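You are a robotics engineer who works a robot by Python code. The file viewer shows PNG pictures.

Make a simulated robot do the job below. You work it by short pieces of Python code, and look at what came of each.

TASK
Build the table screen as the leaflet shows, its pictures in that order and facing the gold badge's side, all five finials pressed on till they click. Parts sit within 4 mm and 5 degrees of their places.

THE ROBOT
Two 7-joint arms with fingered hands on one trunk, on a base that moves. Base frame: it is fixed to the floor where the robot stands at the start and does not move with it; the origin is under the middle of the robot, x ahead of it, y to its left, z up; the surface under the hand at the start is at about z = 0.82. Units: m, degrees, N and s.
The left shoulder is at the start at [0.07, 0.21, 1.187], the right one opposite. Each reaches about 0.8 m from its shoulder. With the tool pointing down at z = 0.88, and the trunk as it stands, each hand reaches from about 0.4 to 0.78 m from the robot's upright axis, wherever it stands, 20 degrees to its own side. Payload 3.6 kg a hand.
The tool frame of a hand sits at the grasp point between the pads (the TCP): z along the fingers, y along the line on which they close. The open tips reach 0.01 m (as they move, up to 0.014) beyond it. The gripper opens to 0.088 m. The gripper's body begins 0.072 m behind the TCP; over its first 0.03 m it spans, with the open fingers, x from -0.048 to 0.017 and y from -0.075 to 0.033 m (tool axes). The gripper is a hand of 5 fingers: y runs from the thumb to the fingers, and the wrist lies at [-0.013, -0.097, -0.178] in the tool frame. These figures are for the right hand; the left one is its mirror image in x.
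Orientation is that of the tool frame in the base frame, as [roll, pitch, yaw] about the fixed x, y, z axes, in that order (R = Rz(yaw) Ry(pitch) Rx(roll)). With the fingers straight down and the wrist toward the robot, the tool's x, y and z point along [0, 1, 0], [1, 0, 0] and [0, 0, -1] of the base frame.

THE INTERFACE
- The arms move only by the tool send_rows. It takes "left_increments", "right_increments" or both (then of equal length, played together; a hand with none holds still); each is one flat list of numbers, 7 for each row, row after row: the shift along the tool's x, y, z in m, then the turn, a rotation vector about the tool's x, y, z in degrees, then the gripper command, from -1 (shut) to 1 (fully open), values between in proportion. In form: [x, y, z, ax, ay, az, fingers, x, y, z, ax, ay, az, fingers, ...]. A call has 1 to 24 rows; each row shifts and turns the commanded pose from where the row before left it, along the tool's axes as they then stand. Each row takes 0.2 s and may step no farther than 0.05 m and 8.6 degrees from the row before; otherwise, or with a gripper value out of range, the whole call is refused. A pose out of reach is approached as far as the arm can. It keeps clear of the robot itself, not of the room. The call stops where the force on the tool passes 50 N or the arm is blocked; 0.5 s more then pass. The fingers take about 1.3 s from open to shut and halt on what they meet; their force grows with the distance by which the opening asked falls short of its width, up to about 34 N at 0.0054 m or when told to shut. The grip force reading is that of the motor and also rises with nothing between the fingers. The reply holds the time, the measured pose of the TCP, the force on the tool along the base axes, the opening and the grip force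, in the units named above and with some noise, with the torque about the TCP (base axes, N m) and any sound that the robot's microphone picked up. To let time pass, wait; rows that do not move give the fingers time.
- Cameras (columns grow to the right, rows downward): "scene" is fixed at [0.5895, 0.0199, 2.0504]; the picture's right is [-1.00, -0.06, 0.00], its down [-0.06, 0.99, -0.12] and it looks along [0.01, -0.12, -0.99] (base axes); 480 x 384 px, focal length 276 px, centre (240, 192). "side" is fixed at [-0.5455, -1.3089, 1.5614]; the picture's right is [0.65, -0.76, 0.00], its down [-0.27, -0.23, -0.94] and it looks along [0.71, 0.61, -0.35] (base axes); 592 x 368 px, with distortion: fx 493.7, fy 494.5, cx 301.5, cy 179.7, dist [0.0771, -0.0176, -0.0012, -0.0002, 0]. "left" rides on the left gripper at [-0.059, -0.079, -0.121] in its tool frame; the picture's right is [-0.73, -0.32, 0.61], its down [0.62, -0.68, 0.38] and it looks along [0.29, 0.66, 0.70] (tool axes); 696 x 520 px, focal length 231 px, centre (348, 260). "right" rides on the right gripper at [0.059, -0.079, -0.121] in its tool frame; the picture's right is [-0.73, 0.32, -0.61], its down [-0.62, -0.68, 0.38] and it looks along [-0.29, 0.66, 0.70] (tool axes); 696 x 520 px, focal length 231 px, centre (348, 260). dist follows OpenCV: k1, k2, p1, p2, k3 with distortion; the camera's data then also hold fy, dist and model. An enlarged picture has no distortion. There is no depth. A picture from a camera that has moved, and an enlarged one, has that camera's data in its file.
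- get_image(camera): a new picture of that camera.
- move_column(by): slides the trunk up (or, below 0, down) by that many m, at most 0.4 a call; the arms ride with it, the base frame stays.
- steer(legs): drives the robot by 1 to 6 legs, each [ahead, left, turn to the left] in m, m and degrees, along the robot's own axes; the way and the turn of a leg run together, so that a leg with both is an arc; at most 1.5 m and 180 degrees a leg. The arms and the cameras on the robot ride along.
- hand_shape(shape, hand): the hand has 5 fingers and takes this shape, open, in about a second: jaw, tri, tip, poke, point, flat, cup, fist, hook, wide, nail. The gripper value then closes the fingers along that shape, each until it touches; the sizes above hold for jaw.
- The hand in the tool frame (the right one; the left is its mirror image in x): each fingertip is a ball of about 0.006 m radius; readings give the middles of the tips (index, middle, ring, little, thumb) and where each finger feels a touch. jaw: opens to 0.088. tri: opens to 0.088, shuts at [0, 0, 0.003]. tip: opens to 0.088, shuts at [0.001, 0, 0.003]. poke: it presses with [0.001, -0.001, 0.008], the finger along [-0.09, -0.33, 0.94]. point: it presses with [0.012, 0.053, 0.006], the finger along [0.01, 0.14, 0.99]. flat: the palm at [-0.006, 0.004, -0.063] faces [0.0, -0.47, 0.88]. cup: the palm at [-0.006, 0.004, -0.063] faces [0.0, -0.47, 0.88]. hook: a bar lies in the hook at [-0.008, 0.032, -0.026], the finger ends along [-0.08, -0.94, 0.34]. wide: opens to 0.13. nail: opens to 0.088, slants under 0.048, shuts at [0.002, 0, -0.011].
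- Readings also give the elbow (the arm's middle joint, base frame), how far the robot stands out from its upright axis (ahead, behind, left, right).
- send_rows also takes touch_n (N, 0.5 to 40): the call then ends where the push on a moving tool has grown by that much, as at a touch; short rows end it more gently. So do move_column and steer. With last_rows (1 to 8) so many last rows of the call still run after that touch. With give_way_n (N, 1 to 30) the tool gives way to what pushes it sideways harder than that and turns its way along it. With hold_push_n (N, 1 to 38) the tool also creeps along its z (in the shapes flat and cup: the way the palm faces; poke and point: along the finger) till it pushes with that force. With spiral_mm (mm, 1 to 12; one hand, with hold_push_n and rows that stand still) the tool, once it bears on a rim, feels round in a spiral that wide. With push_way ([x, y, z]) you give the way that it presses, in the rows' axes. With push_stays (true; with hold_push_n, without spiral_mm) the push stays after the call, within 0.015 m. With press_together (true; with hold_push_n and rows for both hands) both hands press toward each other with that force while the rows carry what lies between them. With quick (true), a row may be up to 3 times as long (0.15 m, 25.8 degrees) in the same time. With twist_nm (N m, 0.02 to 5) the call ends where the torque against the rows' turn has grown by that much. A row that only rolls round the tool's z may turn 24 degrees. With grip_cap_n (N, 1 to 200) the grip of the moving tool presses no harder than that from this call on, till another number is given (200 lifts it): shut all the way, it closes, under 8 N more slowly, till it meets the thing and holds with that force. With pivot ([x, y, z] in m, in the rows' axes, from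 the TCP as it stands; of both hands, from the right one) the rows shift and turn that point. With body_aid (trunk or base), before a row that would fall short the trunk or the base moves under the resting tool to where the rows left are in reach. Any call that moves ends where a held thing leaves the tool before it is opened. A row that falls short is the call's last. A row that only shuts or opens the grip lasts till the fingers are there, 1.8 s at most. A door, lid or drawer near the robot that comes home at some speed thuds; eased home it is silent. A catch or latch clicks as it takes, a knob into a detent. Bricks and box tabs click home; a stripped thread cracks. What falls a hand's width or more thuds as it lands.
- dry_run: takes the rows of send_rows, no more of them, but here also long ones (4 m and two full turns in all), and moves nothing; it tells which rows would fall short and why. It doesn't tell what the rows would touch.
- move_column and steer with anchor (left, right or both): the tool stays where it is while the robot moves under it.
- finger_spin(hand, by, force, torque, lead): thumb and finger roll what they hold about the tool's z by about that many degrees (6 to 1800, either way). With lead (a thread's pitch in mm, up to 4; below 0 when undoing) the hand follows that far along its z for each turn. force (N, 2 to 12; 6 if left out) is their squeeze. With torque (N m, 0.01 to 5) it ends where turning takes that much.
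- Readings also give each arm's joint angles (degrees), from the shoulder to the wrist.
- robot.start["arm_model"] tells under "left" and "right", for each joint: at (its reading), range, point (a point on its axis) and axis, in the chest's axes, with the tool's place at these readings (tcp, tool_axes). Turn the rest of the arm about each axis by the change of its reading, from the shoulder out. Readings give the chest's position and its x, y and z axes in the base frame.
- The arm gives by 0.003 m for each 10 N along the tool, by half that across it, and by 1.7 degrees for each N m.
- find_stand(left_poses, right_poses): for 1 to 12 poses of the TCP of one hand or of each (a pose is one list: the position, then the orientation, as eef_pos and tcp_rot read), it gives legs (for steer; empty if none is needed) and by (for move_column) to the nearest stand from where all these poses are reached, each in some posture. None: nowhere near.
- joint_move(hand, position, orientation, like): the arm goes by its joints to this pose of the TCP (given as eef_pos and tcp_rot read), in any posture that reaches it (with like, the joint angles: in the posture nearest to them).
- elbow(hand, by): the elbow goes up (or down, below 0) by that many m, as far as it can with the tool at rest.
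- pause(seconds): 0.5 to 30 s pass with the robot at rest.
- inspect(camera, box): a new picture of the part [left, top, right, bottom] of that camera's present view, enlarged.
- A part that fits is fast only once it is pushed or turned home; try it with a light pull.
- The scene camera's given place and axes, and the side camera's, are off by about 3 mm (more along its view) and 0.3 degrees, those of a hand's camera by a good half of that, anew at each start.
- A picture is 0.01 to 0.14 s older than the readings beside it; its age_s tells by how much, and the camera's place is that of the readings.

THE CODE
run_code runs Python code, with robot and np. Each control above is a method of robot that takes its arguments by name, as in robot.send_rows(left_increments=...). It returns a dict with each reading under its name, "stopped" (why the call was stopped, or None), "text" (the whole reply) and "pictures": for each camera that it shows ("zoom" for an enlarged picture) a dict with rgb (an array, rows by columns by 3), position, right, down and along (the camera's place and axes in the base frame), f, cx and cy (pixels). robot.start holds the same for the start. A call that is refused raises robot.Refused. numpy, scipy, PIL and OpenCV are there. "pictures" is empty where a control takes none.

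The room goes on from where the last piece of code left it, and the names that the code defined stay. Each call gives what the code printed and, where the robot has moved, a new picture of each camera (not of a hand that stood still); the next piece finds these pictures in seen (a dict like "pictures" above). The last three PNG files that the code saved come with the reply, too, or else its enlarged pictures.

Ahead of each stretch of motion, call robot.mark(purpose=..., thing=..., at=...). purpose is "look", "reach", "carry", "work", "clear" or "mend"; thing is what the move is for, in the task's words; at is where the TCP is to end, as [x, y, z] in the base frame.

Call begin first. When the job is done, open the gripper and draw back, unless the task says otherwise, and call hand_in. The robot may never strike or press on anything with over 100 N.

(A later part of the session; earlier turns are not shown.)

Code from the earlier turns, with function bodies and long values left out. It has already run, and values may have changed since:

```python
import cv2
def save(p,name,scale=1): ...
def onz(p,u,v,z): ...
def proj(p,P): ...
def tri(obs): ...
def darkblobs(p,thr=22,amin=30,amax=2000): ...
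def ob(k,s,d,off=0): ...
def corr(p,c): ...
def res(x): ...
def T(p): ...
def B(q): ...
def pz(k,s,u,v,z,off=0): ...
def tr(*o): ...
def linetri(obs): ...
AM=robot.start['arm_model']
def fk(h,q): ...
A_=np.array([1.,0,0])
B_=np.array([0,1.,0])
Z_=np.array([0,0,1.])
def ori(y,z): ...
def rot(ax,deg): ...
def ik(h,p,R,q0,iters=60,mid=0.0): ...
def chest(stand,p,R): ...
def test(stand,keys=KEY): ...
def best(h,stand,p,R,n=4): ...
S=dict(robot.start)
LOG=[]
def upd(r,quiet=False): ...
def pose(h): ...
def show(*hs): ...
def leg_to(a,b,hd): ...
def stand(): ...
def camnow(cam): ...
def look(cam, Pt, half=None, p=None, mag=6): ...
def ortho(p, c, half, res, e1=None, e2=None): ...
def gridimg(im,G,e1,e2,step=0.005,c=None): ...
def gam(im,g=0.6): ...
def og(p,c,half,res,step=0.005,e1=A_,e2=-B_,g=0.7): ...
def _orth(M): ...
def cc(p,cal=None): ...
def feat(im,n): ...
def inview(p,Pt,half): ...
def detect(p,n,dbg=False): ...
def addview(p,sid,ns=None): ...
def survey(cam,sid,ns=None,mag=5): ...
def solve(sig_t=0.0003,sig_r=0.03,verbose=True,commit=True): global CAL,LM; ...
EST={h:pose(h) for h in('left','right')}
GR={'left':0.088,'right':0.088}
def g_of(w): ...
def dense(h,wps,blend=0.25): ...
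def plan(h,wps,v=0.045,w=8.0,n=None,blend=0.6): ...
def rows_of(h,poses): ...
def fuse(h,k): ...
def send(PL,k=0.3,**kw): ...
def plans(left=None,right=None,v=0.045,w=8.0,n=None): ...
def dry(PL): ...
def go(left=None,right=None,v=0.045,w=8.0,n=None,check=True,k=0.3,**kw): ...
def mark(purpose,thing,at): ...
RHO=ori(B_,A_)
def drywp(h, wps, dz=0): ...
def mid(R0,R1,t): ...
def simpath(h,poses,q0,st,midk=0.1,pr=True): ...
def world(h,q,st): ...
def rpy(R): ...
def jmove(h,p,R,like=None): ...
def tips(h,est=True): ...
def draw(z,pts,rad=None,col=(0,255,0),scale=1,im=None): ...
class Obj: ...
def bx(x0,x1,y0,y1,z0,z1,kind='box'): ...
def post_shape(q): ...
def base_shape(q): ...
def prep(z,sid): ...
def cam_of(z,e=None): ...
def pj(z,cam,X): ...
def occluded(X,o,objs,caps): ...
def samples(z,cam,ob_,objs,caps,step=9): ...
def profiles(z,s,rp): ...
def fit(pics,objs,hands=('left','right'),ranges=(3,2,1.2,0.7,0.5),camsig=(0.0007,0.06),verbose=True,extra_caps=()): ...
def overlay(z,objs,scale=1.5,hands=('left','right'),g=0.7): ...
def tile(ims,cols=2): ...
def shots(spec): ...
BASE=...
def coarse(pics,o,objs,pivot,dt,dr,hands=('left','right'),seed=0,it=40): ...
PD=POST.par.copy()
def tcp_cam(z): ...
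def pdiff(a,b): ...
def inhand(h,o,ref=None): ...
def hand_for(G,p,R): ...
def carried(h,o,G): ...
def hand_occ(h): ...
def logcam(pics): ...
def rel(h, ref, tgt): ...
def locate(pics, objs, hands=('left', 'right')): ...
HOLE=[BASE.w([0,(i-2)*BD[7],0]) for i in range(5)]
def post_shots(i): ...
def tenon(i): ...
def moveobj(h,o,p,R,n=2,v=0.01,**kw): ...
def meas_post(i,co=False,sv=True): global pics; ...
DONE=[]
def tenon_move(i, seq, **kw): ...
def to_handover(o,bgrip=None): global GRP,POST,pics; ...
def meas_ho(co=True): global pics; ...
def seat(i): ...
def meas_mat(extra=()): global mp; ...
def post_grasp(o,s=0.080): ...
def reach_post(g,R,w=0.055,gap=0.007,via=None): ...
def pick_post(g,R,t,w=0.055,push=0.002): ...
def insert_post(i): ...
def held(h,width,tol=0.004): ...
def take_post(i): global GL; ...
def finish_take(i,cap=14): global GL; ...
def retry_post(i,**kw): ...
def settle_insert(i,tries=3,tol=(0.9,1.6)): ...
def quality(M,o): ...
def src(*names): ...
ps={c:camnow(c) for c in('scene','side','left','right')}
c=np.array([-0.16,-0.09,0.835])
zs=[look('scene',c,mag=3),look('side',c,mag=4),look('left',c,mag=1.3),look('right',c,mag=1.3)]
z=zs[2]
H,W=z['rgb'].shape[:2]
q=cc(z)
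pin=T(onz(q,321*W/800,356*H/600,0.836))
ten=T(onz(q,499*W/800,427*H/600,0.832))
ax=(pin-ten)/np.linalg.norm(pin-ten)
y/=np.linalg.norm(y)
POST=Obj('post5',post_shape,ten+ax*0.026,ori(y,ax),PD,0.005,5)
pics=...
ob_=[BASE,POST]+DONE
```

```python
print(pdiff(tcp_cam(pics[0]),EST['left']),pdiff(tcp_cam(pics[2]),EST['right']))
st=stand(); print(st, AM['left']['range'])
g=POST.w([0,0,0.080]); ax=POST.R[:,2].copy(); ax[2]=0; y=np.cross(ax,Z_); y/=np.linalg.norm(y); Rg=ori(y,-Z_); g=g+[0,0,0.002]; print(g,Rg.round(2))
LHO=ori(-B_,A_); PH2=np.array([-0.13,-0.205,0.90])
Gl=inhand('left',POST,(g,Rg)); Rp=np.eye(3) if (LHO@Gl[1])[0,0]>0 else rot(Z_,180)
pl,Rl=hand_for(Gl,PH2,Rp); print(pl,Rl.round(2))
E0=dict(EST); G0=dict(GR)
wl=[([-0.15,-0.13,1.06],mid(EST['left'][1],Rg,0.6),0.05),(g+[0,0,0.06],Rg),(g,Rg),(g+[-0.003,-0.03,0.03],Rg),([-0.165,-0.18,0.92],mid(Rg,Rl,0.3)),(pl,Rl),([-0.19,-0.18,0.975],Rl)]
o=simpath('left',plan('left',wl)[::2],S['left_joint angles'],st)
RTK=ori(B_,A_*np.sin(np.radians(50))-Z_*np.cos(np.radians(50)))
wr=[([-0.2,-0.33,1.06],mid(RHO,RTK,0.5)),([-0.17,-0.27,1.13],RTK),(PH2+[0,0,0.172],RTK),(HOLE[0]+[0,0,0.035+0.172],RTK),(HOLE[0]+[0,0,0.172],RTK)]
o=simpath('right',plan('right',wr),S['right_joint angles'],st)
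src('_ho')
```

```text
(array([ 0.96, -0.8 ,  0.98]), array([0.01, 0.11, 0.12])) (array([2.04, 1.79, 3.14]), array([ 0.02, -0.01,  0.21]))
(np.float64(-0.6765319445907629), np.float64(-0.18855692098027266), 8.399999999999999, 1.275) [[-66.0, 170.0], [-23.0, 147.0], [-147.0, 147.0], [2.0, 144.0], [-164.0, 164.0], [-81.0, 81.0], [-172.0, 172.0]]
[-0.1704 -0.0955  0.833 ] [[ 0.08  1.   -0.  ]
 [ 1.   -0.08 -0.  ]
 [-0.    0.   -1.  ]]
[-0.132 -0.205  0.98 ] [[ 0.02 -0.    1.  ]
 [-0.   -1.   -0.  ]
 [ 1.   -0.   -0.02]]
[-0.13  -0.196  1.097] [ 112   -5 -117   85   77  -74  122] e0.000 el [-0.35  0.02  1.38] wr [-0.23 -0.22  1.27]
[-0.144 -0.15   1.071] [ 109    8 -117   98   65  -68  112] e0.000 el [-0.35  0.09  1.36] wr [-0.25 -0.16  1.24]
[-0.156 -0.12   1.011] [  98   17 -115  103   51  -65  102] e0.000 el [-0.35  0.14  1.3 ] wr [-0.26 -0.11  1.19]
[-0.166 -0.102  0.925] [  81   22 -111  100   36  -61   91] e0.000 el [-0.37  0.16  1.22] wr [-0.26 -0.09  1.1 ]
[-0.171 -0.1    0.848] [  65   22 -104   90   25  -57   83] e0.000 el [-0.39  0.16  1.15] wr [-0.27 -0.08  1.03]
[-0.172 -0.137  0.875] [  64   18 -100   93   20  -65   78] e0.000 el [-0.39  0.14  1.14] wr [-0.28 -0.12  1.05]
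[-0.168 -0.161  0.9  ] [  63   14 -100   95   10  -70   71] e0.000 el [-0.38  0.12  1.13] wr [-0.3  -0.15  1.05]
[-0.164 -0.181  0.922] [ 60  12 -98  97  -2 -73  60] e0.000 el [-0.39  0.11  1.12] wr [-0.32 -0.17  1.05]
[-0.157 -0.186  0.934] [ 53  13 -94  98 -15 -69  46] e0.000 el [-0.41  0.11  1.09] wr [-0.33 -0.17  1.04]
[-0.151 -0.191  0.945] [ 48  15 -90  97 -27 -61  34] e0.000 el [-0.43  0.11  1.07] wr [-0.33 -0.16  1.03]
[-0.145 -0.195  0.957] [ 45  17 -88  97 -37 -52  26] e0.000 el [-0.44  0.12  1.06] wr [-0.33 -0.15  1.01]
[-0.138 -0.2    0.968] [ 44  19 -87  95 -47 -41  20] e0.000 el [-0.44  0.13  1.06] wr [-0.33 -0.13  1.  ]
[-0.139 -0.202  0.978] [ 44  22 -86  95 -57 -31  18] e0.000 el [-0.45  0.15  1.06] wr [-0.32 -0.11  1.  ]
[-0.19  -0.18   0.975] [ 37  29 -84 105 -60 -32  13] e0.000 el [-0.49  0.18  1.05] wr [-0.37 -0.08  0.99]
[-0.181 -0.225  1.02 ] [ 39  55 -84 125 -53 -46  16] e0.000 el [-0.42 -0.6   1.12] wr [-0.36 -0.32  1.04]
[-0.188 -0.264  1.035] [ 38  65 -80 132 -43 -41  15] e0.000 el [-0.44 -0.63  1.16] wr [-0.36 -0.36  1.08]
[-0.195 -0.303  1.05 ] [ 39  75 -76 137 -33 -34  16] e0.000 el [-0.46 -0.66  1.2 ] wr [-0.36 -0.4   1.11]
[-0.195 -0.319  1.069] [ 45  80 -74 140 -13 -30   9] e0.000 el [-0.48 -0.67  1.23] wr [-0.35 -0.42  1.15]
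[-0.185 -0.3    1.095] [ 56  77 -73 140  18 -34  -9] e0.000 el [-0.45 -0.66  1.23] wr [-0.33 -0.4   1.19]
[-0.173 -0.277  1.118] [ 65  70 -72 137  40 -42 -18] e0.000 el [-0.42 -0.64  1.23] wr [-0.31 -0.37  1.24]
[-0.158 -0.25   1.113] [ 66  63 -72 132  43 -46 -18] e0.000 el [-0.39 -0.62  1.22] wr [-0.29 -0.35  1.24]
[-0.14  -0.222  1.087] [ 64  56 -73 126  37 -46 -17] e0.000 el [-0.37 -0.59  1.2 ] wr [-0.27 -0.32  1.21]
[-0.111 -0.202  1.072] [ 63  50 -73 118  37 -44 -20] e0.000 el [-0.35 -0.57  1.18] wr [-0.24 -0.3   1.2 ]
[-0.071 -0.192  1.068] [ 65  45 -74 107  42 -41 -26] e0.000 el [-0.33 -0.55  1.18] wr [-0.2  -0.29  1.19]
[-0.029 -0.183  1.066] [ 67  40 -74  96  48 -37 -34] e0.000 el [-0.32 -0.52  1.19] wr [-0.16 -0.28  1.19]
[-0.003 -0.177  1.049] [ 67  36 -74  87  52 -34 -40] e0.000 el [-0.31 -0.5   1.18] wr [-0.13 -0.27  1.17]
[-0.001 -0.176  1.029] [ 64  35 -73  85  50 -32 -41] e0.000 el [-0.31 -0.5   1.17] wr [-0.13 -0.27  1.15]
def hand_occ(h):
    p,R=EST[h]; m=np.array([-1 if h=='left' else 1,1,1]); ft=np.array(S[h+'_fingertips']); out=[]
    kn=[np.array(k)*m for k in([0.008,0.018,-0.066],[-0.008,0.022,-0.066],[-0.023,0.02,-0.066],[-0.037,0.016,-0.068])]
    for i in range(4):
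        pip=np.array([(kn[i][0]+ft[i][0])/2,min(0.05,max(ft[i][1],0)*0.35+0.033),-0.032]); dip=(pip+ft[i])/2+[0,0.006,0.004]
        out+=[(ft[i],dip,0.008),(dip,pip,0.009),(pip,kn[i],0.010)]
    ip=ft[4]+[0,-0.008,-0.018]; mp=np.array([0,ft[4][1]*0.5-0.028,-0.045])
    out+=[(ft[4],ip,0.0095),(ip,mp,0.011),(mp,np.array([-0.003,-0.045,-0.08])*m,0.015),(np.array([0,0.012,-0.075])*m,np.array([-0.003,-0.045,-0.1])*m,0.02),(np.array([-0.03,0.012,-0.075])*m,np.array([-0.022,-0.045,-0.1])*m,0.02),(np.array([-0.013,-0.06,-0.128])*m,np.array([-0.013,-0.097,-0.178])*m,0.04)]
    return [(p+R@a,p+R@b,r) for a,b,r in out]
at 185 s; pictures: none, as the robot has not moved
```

```python
SHAPE={'left':'tip','right':'tip'}
def hand_pts(h,p,R,w,shape=None):
    # spheres (centre, radius) of a hand at opening w
    shape=shape or SHAPE[h]; m=np.array([-1 if h=='left' else 1,1,1]); e=w/2+0.006
    cur=[[-0.009,0.012,-0.028],[-0.023,0.008,-0.04],[-0.035,0.004,-0.044]]
    if shape in('tip','nail'): ft=[[0.001,e,0.003]]+cur
    elif shape=='tri': ft=[[0.007,e,0.003],[-0.007,e,0.003]]+cur[1:]
    else: ft=[[0.005,e,0.003],[-0.009,e,0.003],[-0.023,e,0],[-0.036,e,-0.013]]
    ft=np.array(ft+[[0,-e,0.003]]); kn=np.array([[0.008,0.018,-0.066],[-0.008,0.022,-0.066],[-0.023,0.02,-0.066],[-0.037,0.016,-0.068]]); C=[]
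    for i in range(4):
        pip=np.array([(kn[i][0]+ft[i][0])/2,min(0.05,max(ft[i][1],0)*0.35+0.03),-0.032]); C+=[(ft[i],pip,0.0075),(pip,kn[i],0.009)]
    mp=np.array([0,ft[4][1]*0.5-0.028,-0.045])
    C+=[(ft[4],mp,0.009),(mp,[-0.003,-0.045,-0.08],0.014),([0.002,0.012,-0.075],[-0.003,-0.045,-0.1],0.017),([-0.03,0.012,-0.075],[-0.022,-0.045,-0.1],0.018),([-0.013,-0.06,-0.128],[-0.013,-0.08,-0.15],0.035),([0.059,-0.079,-0.121],[0.045,-0.08,-0.135],0.022),([-0.013,-0.097,-0.178],[-0.013,-0.097,-0.178],0.058)]
    P=np.concatenate([np.linspace(a,b,6) for a,b,r in C])*m; rr=np.repeat([c[2] for c in C],6)
    return p+P@R.T,rr
def seg(a,b,r,n=None):
    n=n or max(2,int(np.linalg.norm(np.subtract(a,b))/0.006)); return np.linspace(a,b,n),np.full(n,r)
def cat(L): return np.concatenate([l[0] for l in L]),np.concatenate([l[1] for l in L])
lf=np.array([[-0.29,-0.03,0.826],[-0.142,-0.009,1.085],[-0.20,0.41,1.085],[-0.348,0.39,0.826]])
LEAF=cat([seg(lf[0]+(lf[3]-lf[0])*t,lf[1]+(lf[2]-lf[1])*t,0.002,40) for t in np.linspace(0,1,40)])
def posts_pts(): return cat([seg(o.w([0,0,0]),o.w([0,0,0.18]),0.012) for o in DONE]+[seg(o.w([0,0,0.19]),o.w([0,0,0.208]),0.0035,5) for o in DONE])
from scipy.spatial.distance import cdist
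def gap(A,Bq): return (cdist(A[0],Bq[0])-A[1][:,None]-Bq[1][None]).min()
def obj_pts(o,p,R):
    L=[]
    for k,lo,hi in o.shape(o.par):
        g=np.stack(np.meshgrid(*[np.linspace(lo[i],hi[i],max(2,int((hi[i]-lo[i])/0.008))) for i in range(3)]),-1).reshape(-1,3); L.append((p+g@R.T,np.zeros(len(g))))
    return cat(L)
def clearance(PL,carry=None,st=None,q0=None,pr=True):
    st=st or stand(); n=max(len(v) for v in PL.values()); PS=posts_pts(); res={}; Q={}
    seq={h:(PL[h]+[PL[h][-1]]*(n-len(PL[h])) if h in PL else [(EST[h][0],EST[h][1],GR[h])]*n) for h in('left','right')}
    sim={h:simpath(h,seq[h],(q0 or {}).get(h,S[h+'_joint angles']),st,pr=False) for h in seq}
    def put(k,v,i):
        if k not in res or v<res[k][0]: res[k]=(v,i)
    for i in range(n):
        HP={}
        for h in seq:
            q,e,W=sim[h][i]; hp=hand_pts(h,*seq[h][i]); al=cat([hp,seg(W[3],W[5],0.052,12),seg(W[1],W[3],0.055,10)]); HP[h]=al; c=h[0].upper()
            lim=np.array(AM[h]['range']); put(c+'jm',np.minimum(q-lim[:,0],lim[:,1]-q).min()/1000,i); put(c+'ik',-e,i)
            put(c+'leaf',gap(al,LEAF),i); put(c+'post',gap(al,PS),i); put(c+'table',(al[0][:,2]-al[1]).min()-0.8285,i); put(c+'wall',0.12-(al[0][:,0]+al[1]).max(),i)
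            d=np.hypot(np.maximum(-0.093-al[0][:,0],0),np.maximum(1.3845-al[0][:,2],0))-al[1]; put(c+'shelf',d.min(),i)
        put('LR',gap(HP['left'],HP['right']),i)
        if carry:
            h,o,G=carry; p,R,_=seq[h][i]; op=obj_pts(o,p+R@G[0],R@G[1]); oh='left' if h=='right' else 'right'
            put('o-other',gap(op,HP[oh]),i); put('o-leaf',gap(op,LEAF),i); put('o-post',gap(op,PS),i); put('o-table',op[0][:,2].min()-0.8285,i)
    if pr: print('n',n,{k:(int(round(v[0]*1000)),v[1]) for k,v in res.items() if v[0]<0.05 and not(k.endswith('ik') and v[0]>-0.001)},{h:np.round(sim[h][-1][0]).astype(int).tolist() for h in PL})
    return res,{h:sim[h][-1][0] for h in sim}
GR['left']=GR['right']=0.088
RW=np.array([-0.175,-0.285,1.14])
PL=plans(left=[([-0.14,-0.14,1.09],mid(EST['left'][1],Rg,0.5),0.06),(g+[0,0,0.12],Rg,0.05),(g+[0,0,0.02],Rg,0.05)],right=[([-0.19,-0.32,1.03],mid(RHO,RTK,0.3),0.05),([-0.19,-0.33,1.11],RTK),(RW,RTK,0.045)])
_,q1=clearance(PL); print(dry(PL))
EST['left']=(g,Rg);EST['right']=(RW,RTK);GR['left']=0.02;GR['right']=0.045
PL2=plans(left=[(g+[-0.001,-0.01,0.02],Rg),(g+[-0.003,-0.085,0.04],Rg),([-0.16,-0.19,0.93],mid(Rg,Rl,0.4)),(pl,Rl)])
clearance(PL2,('left',POST,Gl),q0=q1)
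EST.update(E0);GR.update(G0)
```

```text
n 10 {'Ljm': (7, 0), 'Lleaf': (27, 9), 'Ltable': (12, 9), 'Rjm': (5, 6), 'LR': (44, 1)} {'left': [60, 24, -96, 91, 24, -59, 76], 'right': [65, 71, -66, 136, 52, -45, -24]}
every row is in reach
n 18 {'Ljm': (8, 6), 'Lleaf': (39, 0), 'Ltable': (8, 0), 'Rjm': (8, 0), 'o-table': (8, 0)} {'left': [35, 19, -74, 93, -57, -22, 7]}
at 185 s; pictures: scene, side
```

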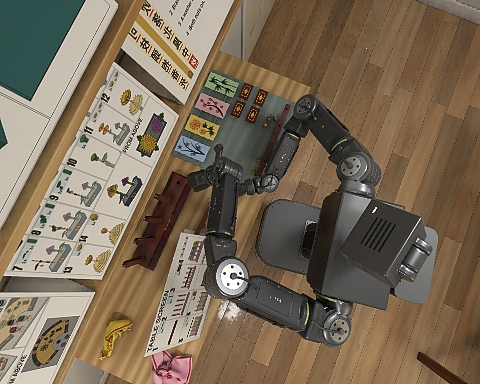

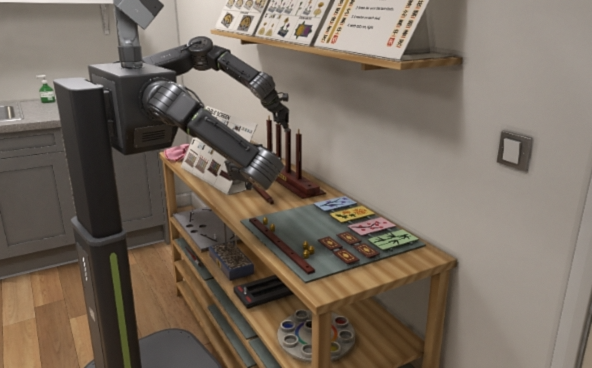

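```python
mark('mend','post',g)
upd(robot.hand_shape(shape='tip',hand='left')); GR['left']=0.088
upd(robot.hand_shape(shape='tip',hand='right')); GR['right']=0.088
print(S['left_fingertips'],S['right_fingertips'])
go(left=[([-0.14,-0.14,1.09],mid(EST['left'][1],Rg,0.5),0.06),(g+[0,0,0.12],Rg,0.05),(g+[0,0,0.022],Rg,0.05)],right=[([-0.19,-0.32,1.03],mid(RHO,RTK,0.3),0.05),([-0.18,-0.33,1.11],RTK),(RW,RTK,0.045)]); show()
pics=shots([('left',g,2.0),('left',[0,-0.14,0.86],2.5),('right',g,3),('right',[0,-0.1,0.85],2.0),('side',g,6)])
locate(pics,ob_); fit(pics,ob_,ranges=(2,1.2,0.7,0.5)); print(pdiff(tcp_cam(pics[0]),EST['left']),pdiff(tcp_cam(pics[2]),EST['right']))
save(tile([overlay(z,ob_,1.1) for z in pics]),'b.png'); print(tips('left'))
```

```text
[[-0.0003, 0.0491, 0.0026], [0.0075, -0.0026, -0.0401], [0.0206, -0.0051, -0.0461], [0.0309, -0.0069, -0.052], [0.0004, -0.05, 0.0008]] [[0.0011, 0.0492, 0.0025], [-0.0073, -0.0026, -0.0398], [-0.0206, -0.0055, -0.0469], [-0.0299, -0.0072, -0.052], [0.0006, -0.0503, 0.0007]]
  >> left joints allow a turn about the tool's z of [130.0, -100.0]
  >> right joints allow a turn about the tool's z of [30.0, -180.0]
left p [-0.1702 -0.0967  0.8552] y [ 0.997 -0.077  0.002] z [ 0.002 -0.002 -1.   ] w 0.0522 gf 0.1 F [-0.1  0.9  0.9] q [  81   16 -126   92   30  -50  102] el [-0.36  0.13  1.21]
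right p [-0.1761 -0.2852  1.1407] y [-0.007  1.    -0.001] z [ 0.767  0.005 -0.641] w 0.0453 gf 0.0 F [ 0.1  0.1 -0.4] q [ 81  74 -83 138  49 -42 -18] el [-0.42 -0.65  1.26]
post5 p [-177.11 -175.86  829.92] rot [-65.29  70.82  66.25] sd [0.11 0.12 0.16] [0.17 0.27 0.08] 
  n 2384 rms 0.269 {'left_55': [0.0, -0.8, -1.4], 'right_55': [1.8, 0.1, 0.4], 'side': [-0.1, -0.1, 0.0]}
(array([ 0.46, -0.69,  0.72]), array([ 0.08, -0.13,  0.24])) (array([2.64, 2.6 , 1.12]), array([ 0.11, -0.  ,  0.18]))
[[-0.1391 -0.0981  0.8514]
 [-0.1724 -0.0881  0.8951]
 [-0.1739 -0.0749  0.9011]
 [-0.1752 -0.0643  0.9057]
 [-0.2018 -0.093   0.8524]]
at 191 s; pictures: scene, right, left, side, b.png
```

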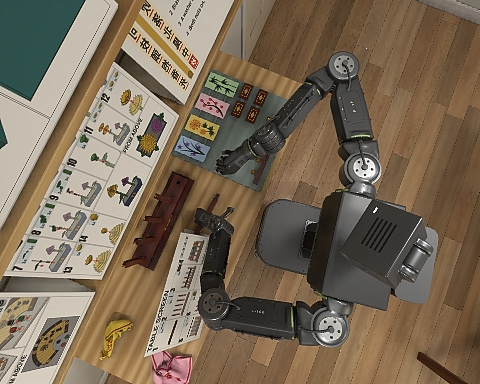

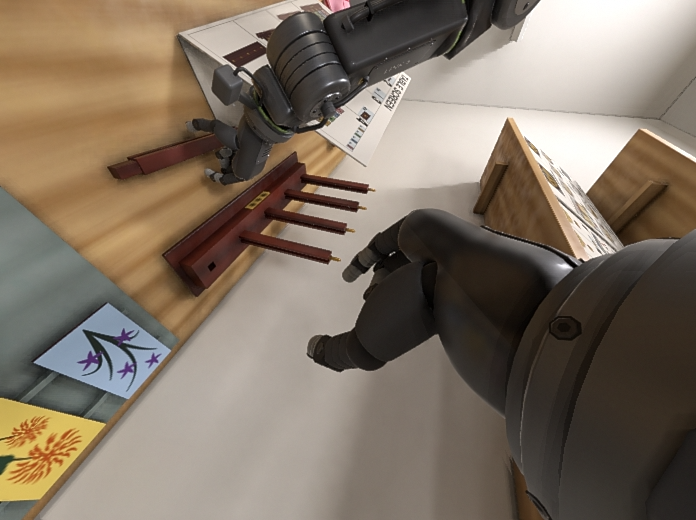

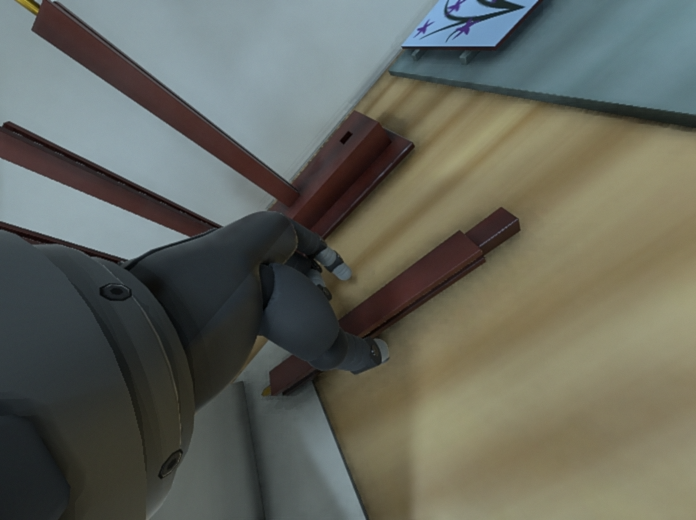

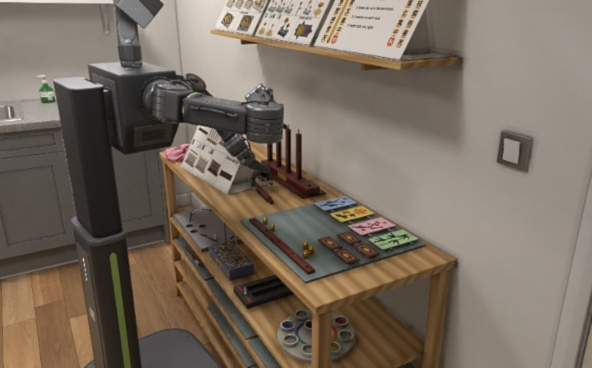

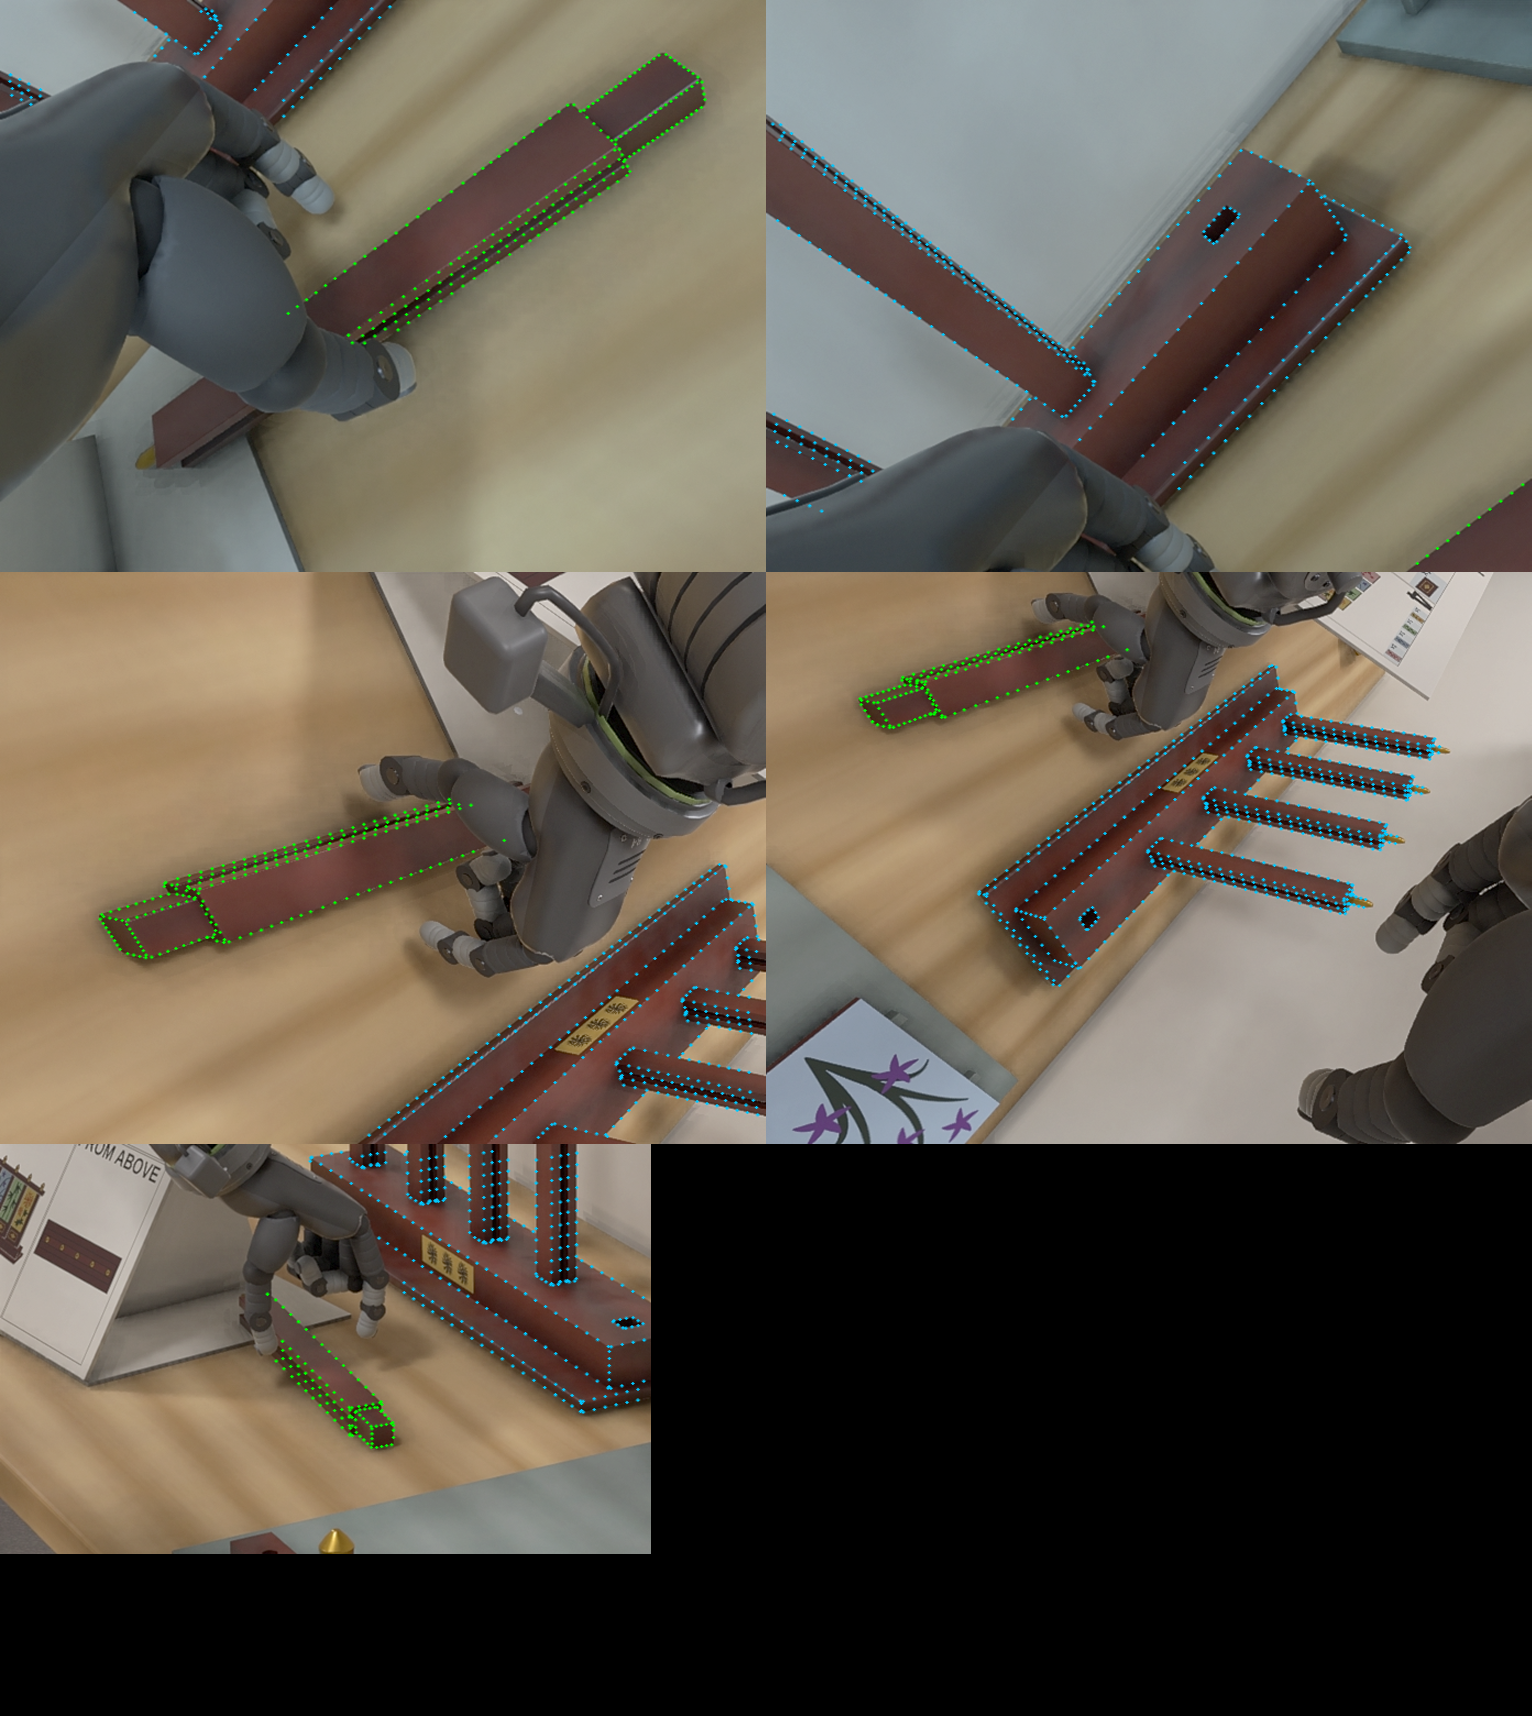

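```python
off=tcp_cam(pics[0])[0]-EST['left'][0]
g=POST.w([0,0,0.080])+[0,0,0.0028]-off; print(g)
mark('mend','post',g)
PL=[(g+[0,0,0.013],Rg,0.044),(g+[0,0,0.004],Rg,0.038),(g,Rg,0.032),(g,Rg,0.0),(g,Rg,0.0)]
send({'left':PL},k=0,grip_cap_n=20); show('left'); print(S['left_fingertips'],LOG[-1].get('left_touch'),held('left',0.018))
pics=shots([('left',g,2.0),('left',[0,-0.14,0.86],2.5),('right',g,3),('right',[0,-0.1,0.85],2.0)])
locate(pics,ob_); fit(pics,ob_,ranges=(2,1.2,0.7,0.5)); print(pdiff(tcp_cam(pics[0]),EST['left']))
save(tile([overlay(z,ob_,1.1) for z in pics]),'b.png'); print(inhand('left',POST,tcp_cam(pics[0])))
```

```text
[-0.1711 -0.0954  0.8331]
  >> left_mean force [0.21, 0.11, 0.34]
  >> left_touch [[0.001, 0.0141, 0.0018], None, None, None, [0.0002, -0.006, 0.0021]]
  >> right_mean force [-0.07, 0.21, 0.18]
  >> left joints allow a turn about the tool's z of [120.0, -100.0]
left p [-0.1695 -0.0975  0.8331] y [ 0.997 -0.077  0.002] z [ 0.002 -0.    -1.   ] w 0.0157 gf 20.1 F [0.7 0.7 2.2] q [  78   15 -126   89   27  -49  102] el [-0.36  0.13  1.2 ]
[[0.0001, 0.0152, 0.0027], [0.0065, -0.0025, -0.0484], [0.0216, -0.0057, -0.0532], [0.0305, -0.0059, -0.0579], [0.0001, -0.0087, 0.0027]] [[0.001, 0.0141, 0.0018], None, None, None, [0.0002, -0.006, 0.0021]] True
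post5 p [-177.13 -175.15  829.46] rot [-66.92  69.01  61.86] sd [0.18 0.15 0.31] [0.65 0.7  0.26] 
  n 1691 rms 0.279 {'left_56': [-0.6, 0.2, -0.1], 'right_56': [1.9, 0.2, 0.1]}
(array([ 1.23, -0.74,  0.01]), array([ 0.06, -0.28,  0.21]))
(array([-0.0793, -0.0014,  0.0035]), array([[-0.0019,  0.0291,  0.9996],
       [ 0.0675, -0.9973,  0.0291],
       [ 0.9977,  0.0675, -0.0001]]))
at 194 s; pictures: scene, left, side, b.png
```

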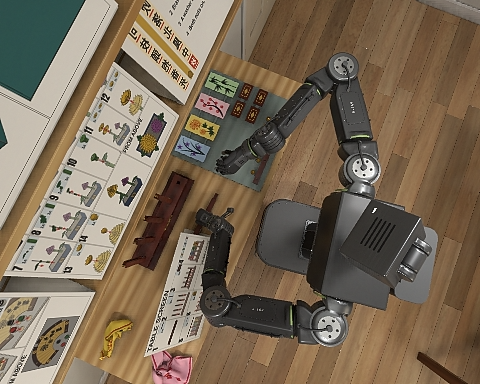

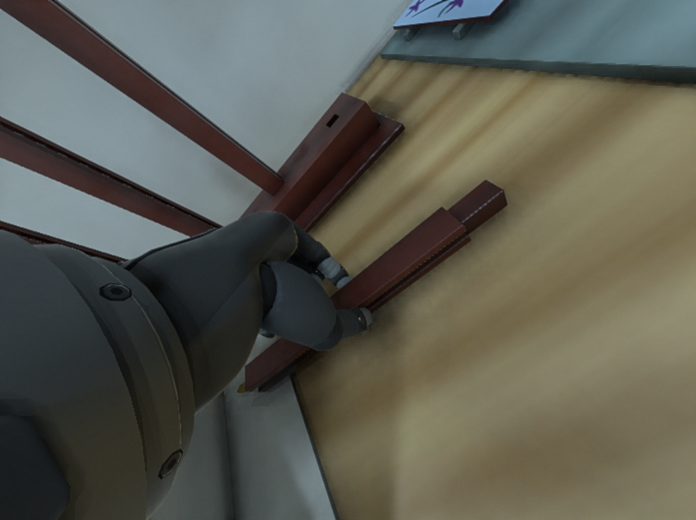

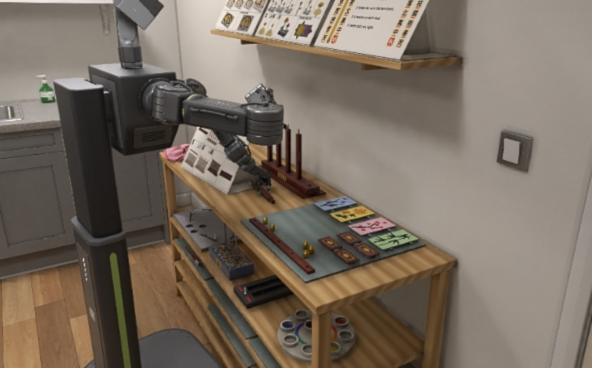

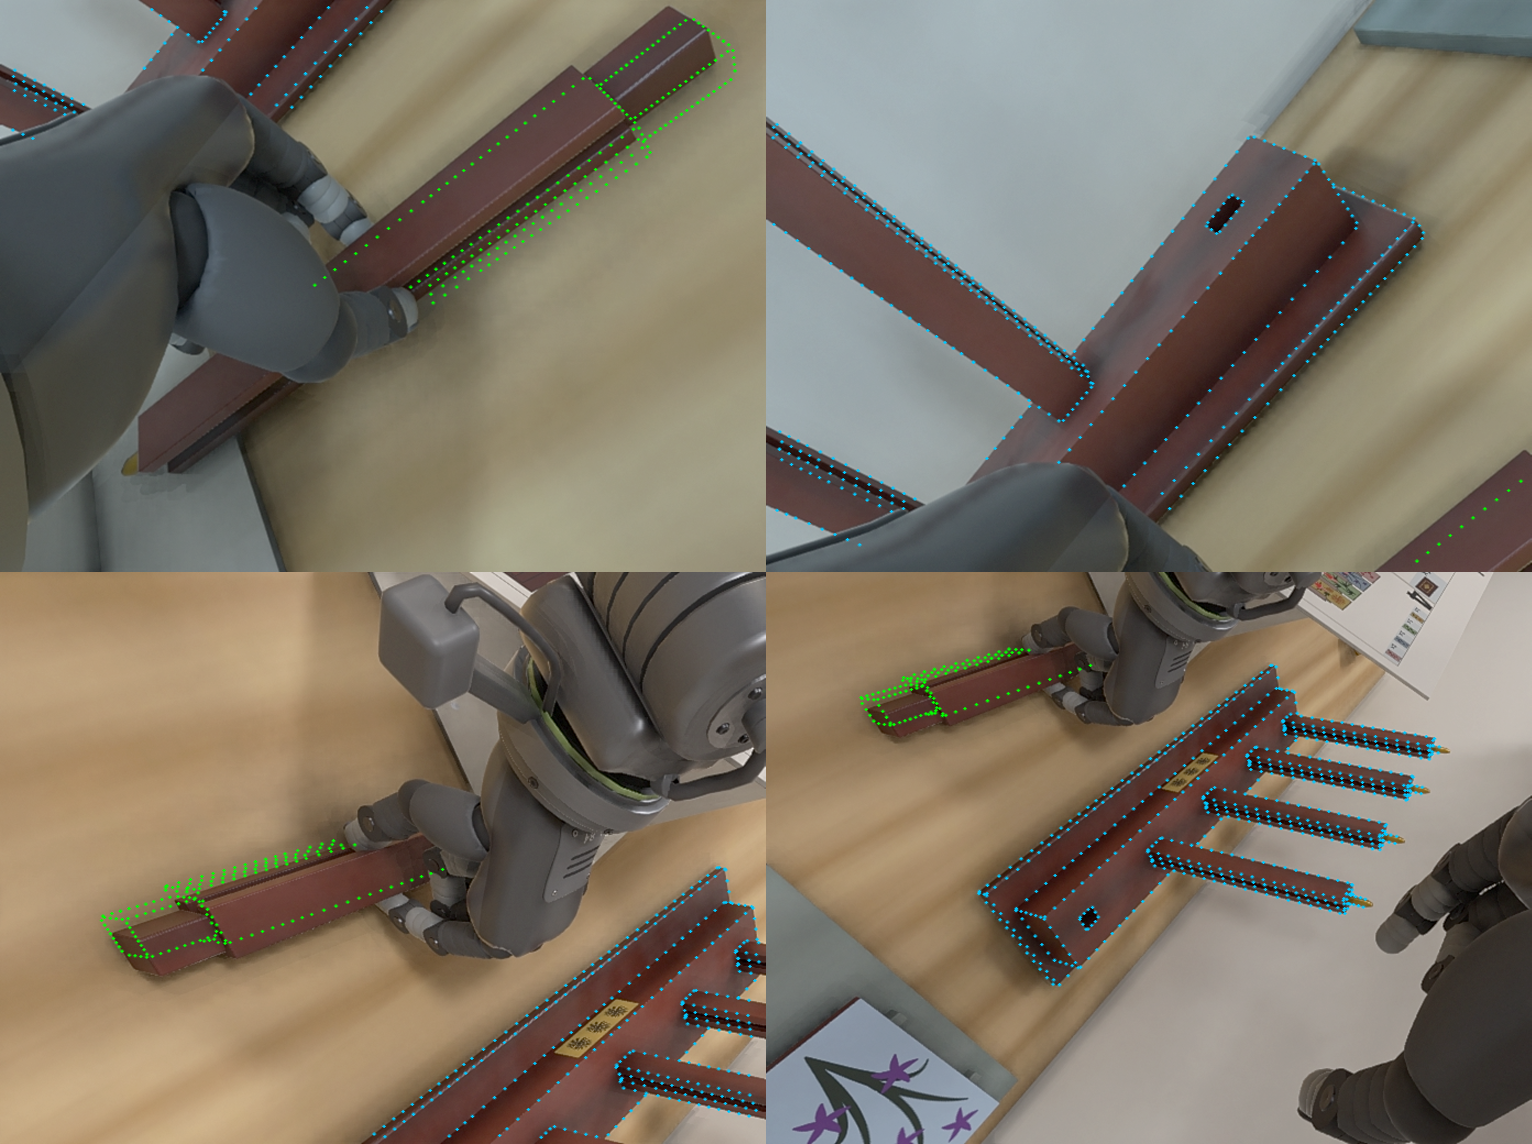

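```python
print(coarse(pics,POST,ob_,EST['left'][0],0.006,[4,6,4])); fit(pics,ob_,ranges=(2,1.2,0.7,0.5))
Gl=inhand('left',POST); print(Gl)
Rp=np.eye(3) if (LHO@Gl[1])[0,0]>0 else rot(Z_,180)
pl,Rl=hand_for(Gl,PH2,Rp); print(pl,Rl.round(2))
wl=[(g+[-0.001,-0.01,0.02],Rg),(g+[-0.003,-0.085,0.04],Rg),([-0.16,-0.19,0.93],mid(Rg,Rl,0.4)),(pl,Rl)]
res,_=clearance(plans(left=wl),('left',POST,Gl))
assert abs(Gl[0][1]-0.004)<0.003 and res['o-other'][0]>0.015
mark('carry','post',pl)
go(left=wl); show('left'); carried('left',POST,Gl); print(LOG[-1].get('left_touch'),S['left_fingertips'])
pics=shots([('left',PH2+[0,0,0.07],1.8),('left',[0,-0.14,0.86],2.5),('right',PH2+[0,0,0.1],1.8),('right',[0,-0.1,0.85],2.0),('side',PH2+[0,0,0.12],5)])
locate(pics,ob_); print(coarse(pics,POST,ob_,EST['left'][0],0.004,[7,7,12])); fit(pics,ob_,ranges=(2,1.2,0.7,0.5)); print(pdiff(tcp_cam(pics[0]),EST['left']),pdiff(tcp_cam(pics[2]),EST['right']))
save(tile([overlay(z,ob_,1.1) for z in pics]),'b.png')
```

```text
(array([ 0.0034, -0.0003,  0.0016,  1.1092,  5.7866,  1.9508]), np.float64(-1179.1))
post5 p [-171.46 -175.52  829.81] rot [-65.05  71.75  67.68] sd [0.13 0.12 0.22] [0.26 0.31 0.14] 
  n 1914 rms 0.263 {'left_56': [-0.6, 0.2, -0.2], 'right_56': [1.8, 0.3, 0.3]}
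(array([-0.0799,  0.0059,  0.0033]), array([[ 0.0109, -0.0066,  0.9999],
       [-0.0267, -0.9996, -0.0063],
       [ 0.9996, -0.0267, -0.0111]]))
[-0.1323 -0.1996  0.9799] [[ 0.01 -0.03  1.  ]
 [-0.01 -1.   -0.03]
 [ 1.   -0.01 -0.01]]
n 18 {'Ljm': (8, 6), 'Lleaf': (39, 0), 'Ltable': (8, 0), 'Rjm': (8, 0), 'o-table': (8, 0)} {'left': [35, 21, -73, 93, -59, -20, 9]}
  >> left_touch [[0.0003, 0.0143, 0.0016], None, None, None, [0.0002, -0.0059, 0.0009]]
  >> left joints allow a turn about the tool's z of [80.0, -110.0]
left p [-0.1316 -0.2002  0.9786] y [-0.028 -1.    -0.006] z [ 1.    -0.028 -0.013] w 0.016 gf 19.9 F [ 0.1  0.3 -1. ] q [  74   15 -124   95  -52  -54   45] el [-0.36  0.13  1.17]
[[0.0003, 0.0143, 0.0016], None, None, None, [0.0002, -0.0059, 0.0009]] [[0.0001, 0.0152, 0.0027], [0.0074, -0.0024, -0.0501], [0.0205, -0.0039, -0.0545], [0.0304, -0.004, -0.0588], [0.0001, -0.0087, 0.0027]]
(array([ 0.    ,  0.0017, -0.0003, -2.0338,  1.5761,  0.9865]), np.float64(-1774.9))
post5 p [-131.99 -206.25  899.42] rot [-2.13  1.63  0.92] sd [0.11 0.11 0.12] [0.06 0.06 0.35] 
  n 2224 rms 0.314 {'left_57': [0.0, -0.5, 0.2], 'right_57': [1.7, -0.1, 0.3], 'side': [0.2, -0.4, -0.0]}
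(array([ 0.87,  0.21, -0.57]), array([-0.11,  0.04, -0.03])) (array([2.47, 2.85, 1.15]), array([ 0.11, -0.04,  0.19]))
at 198 s; pictures: scene, left, side, b.png
```

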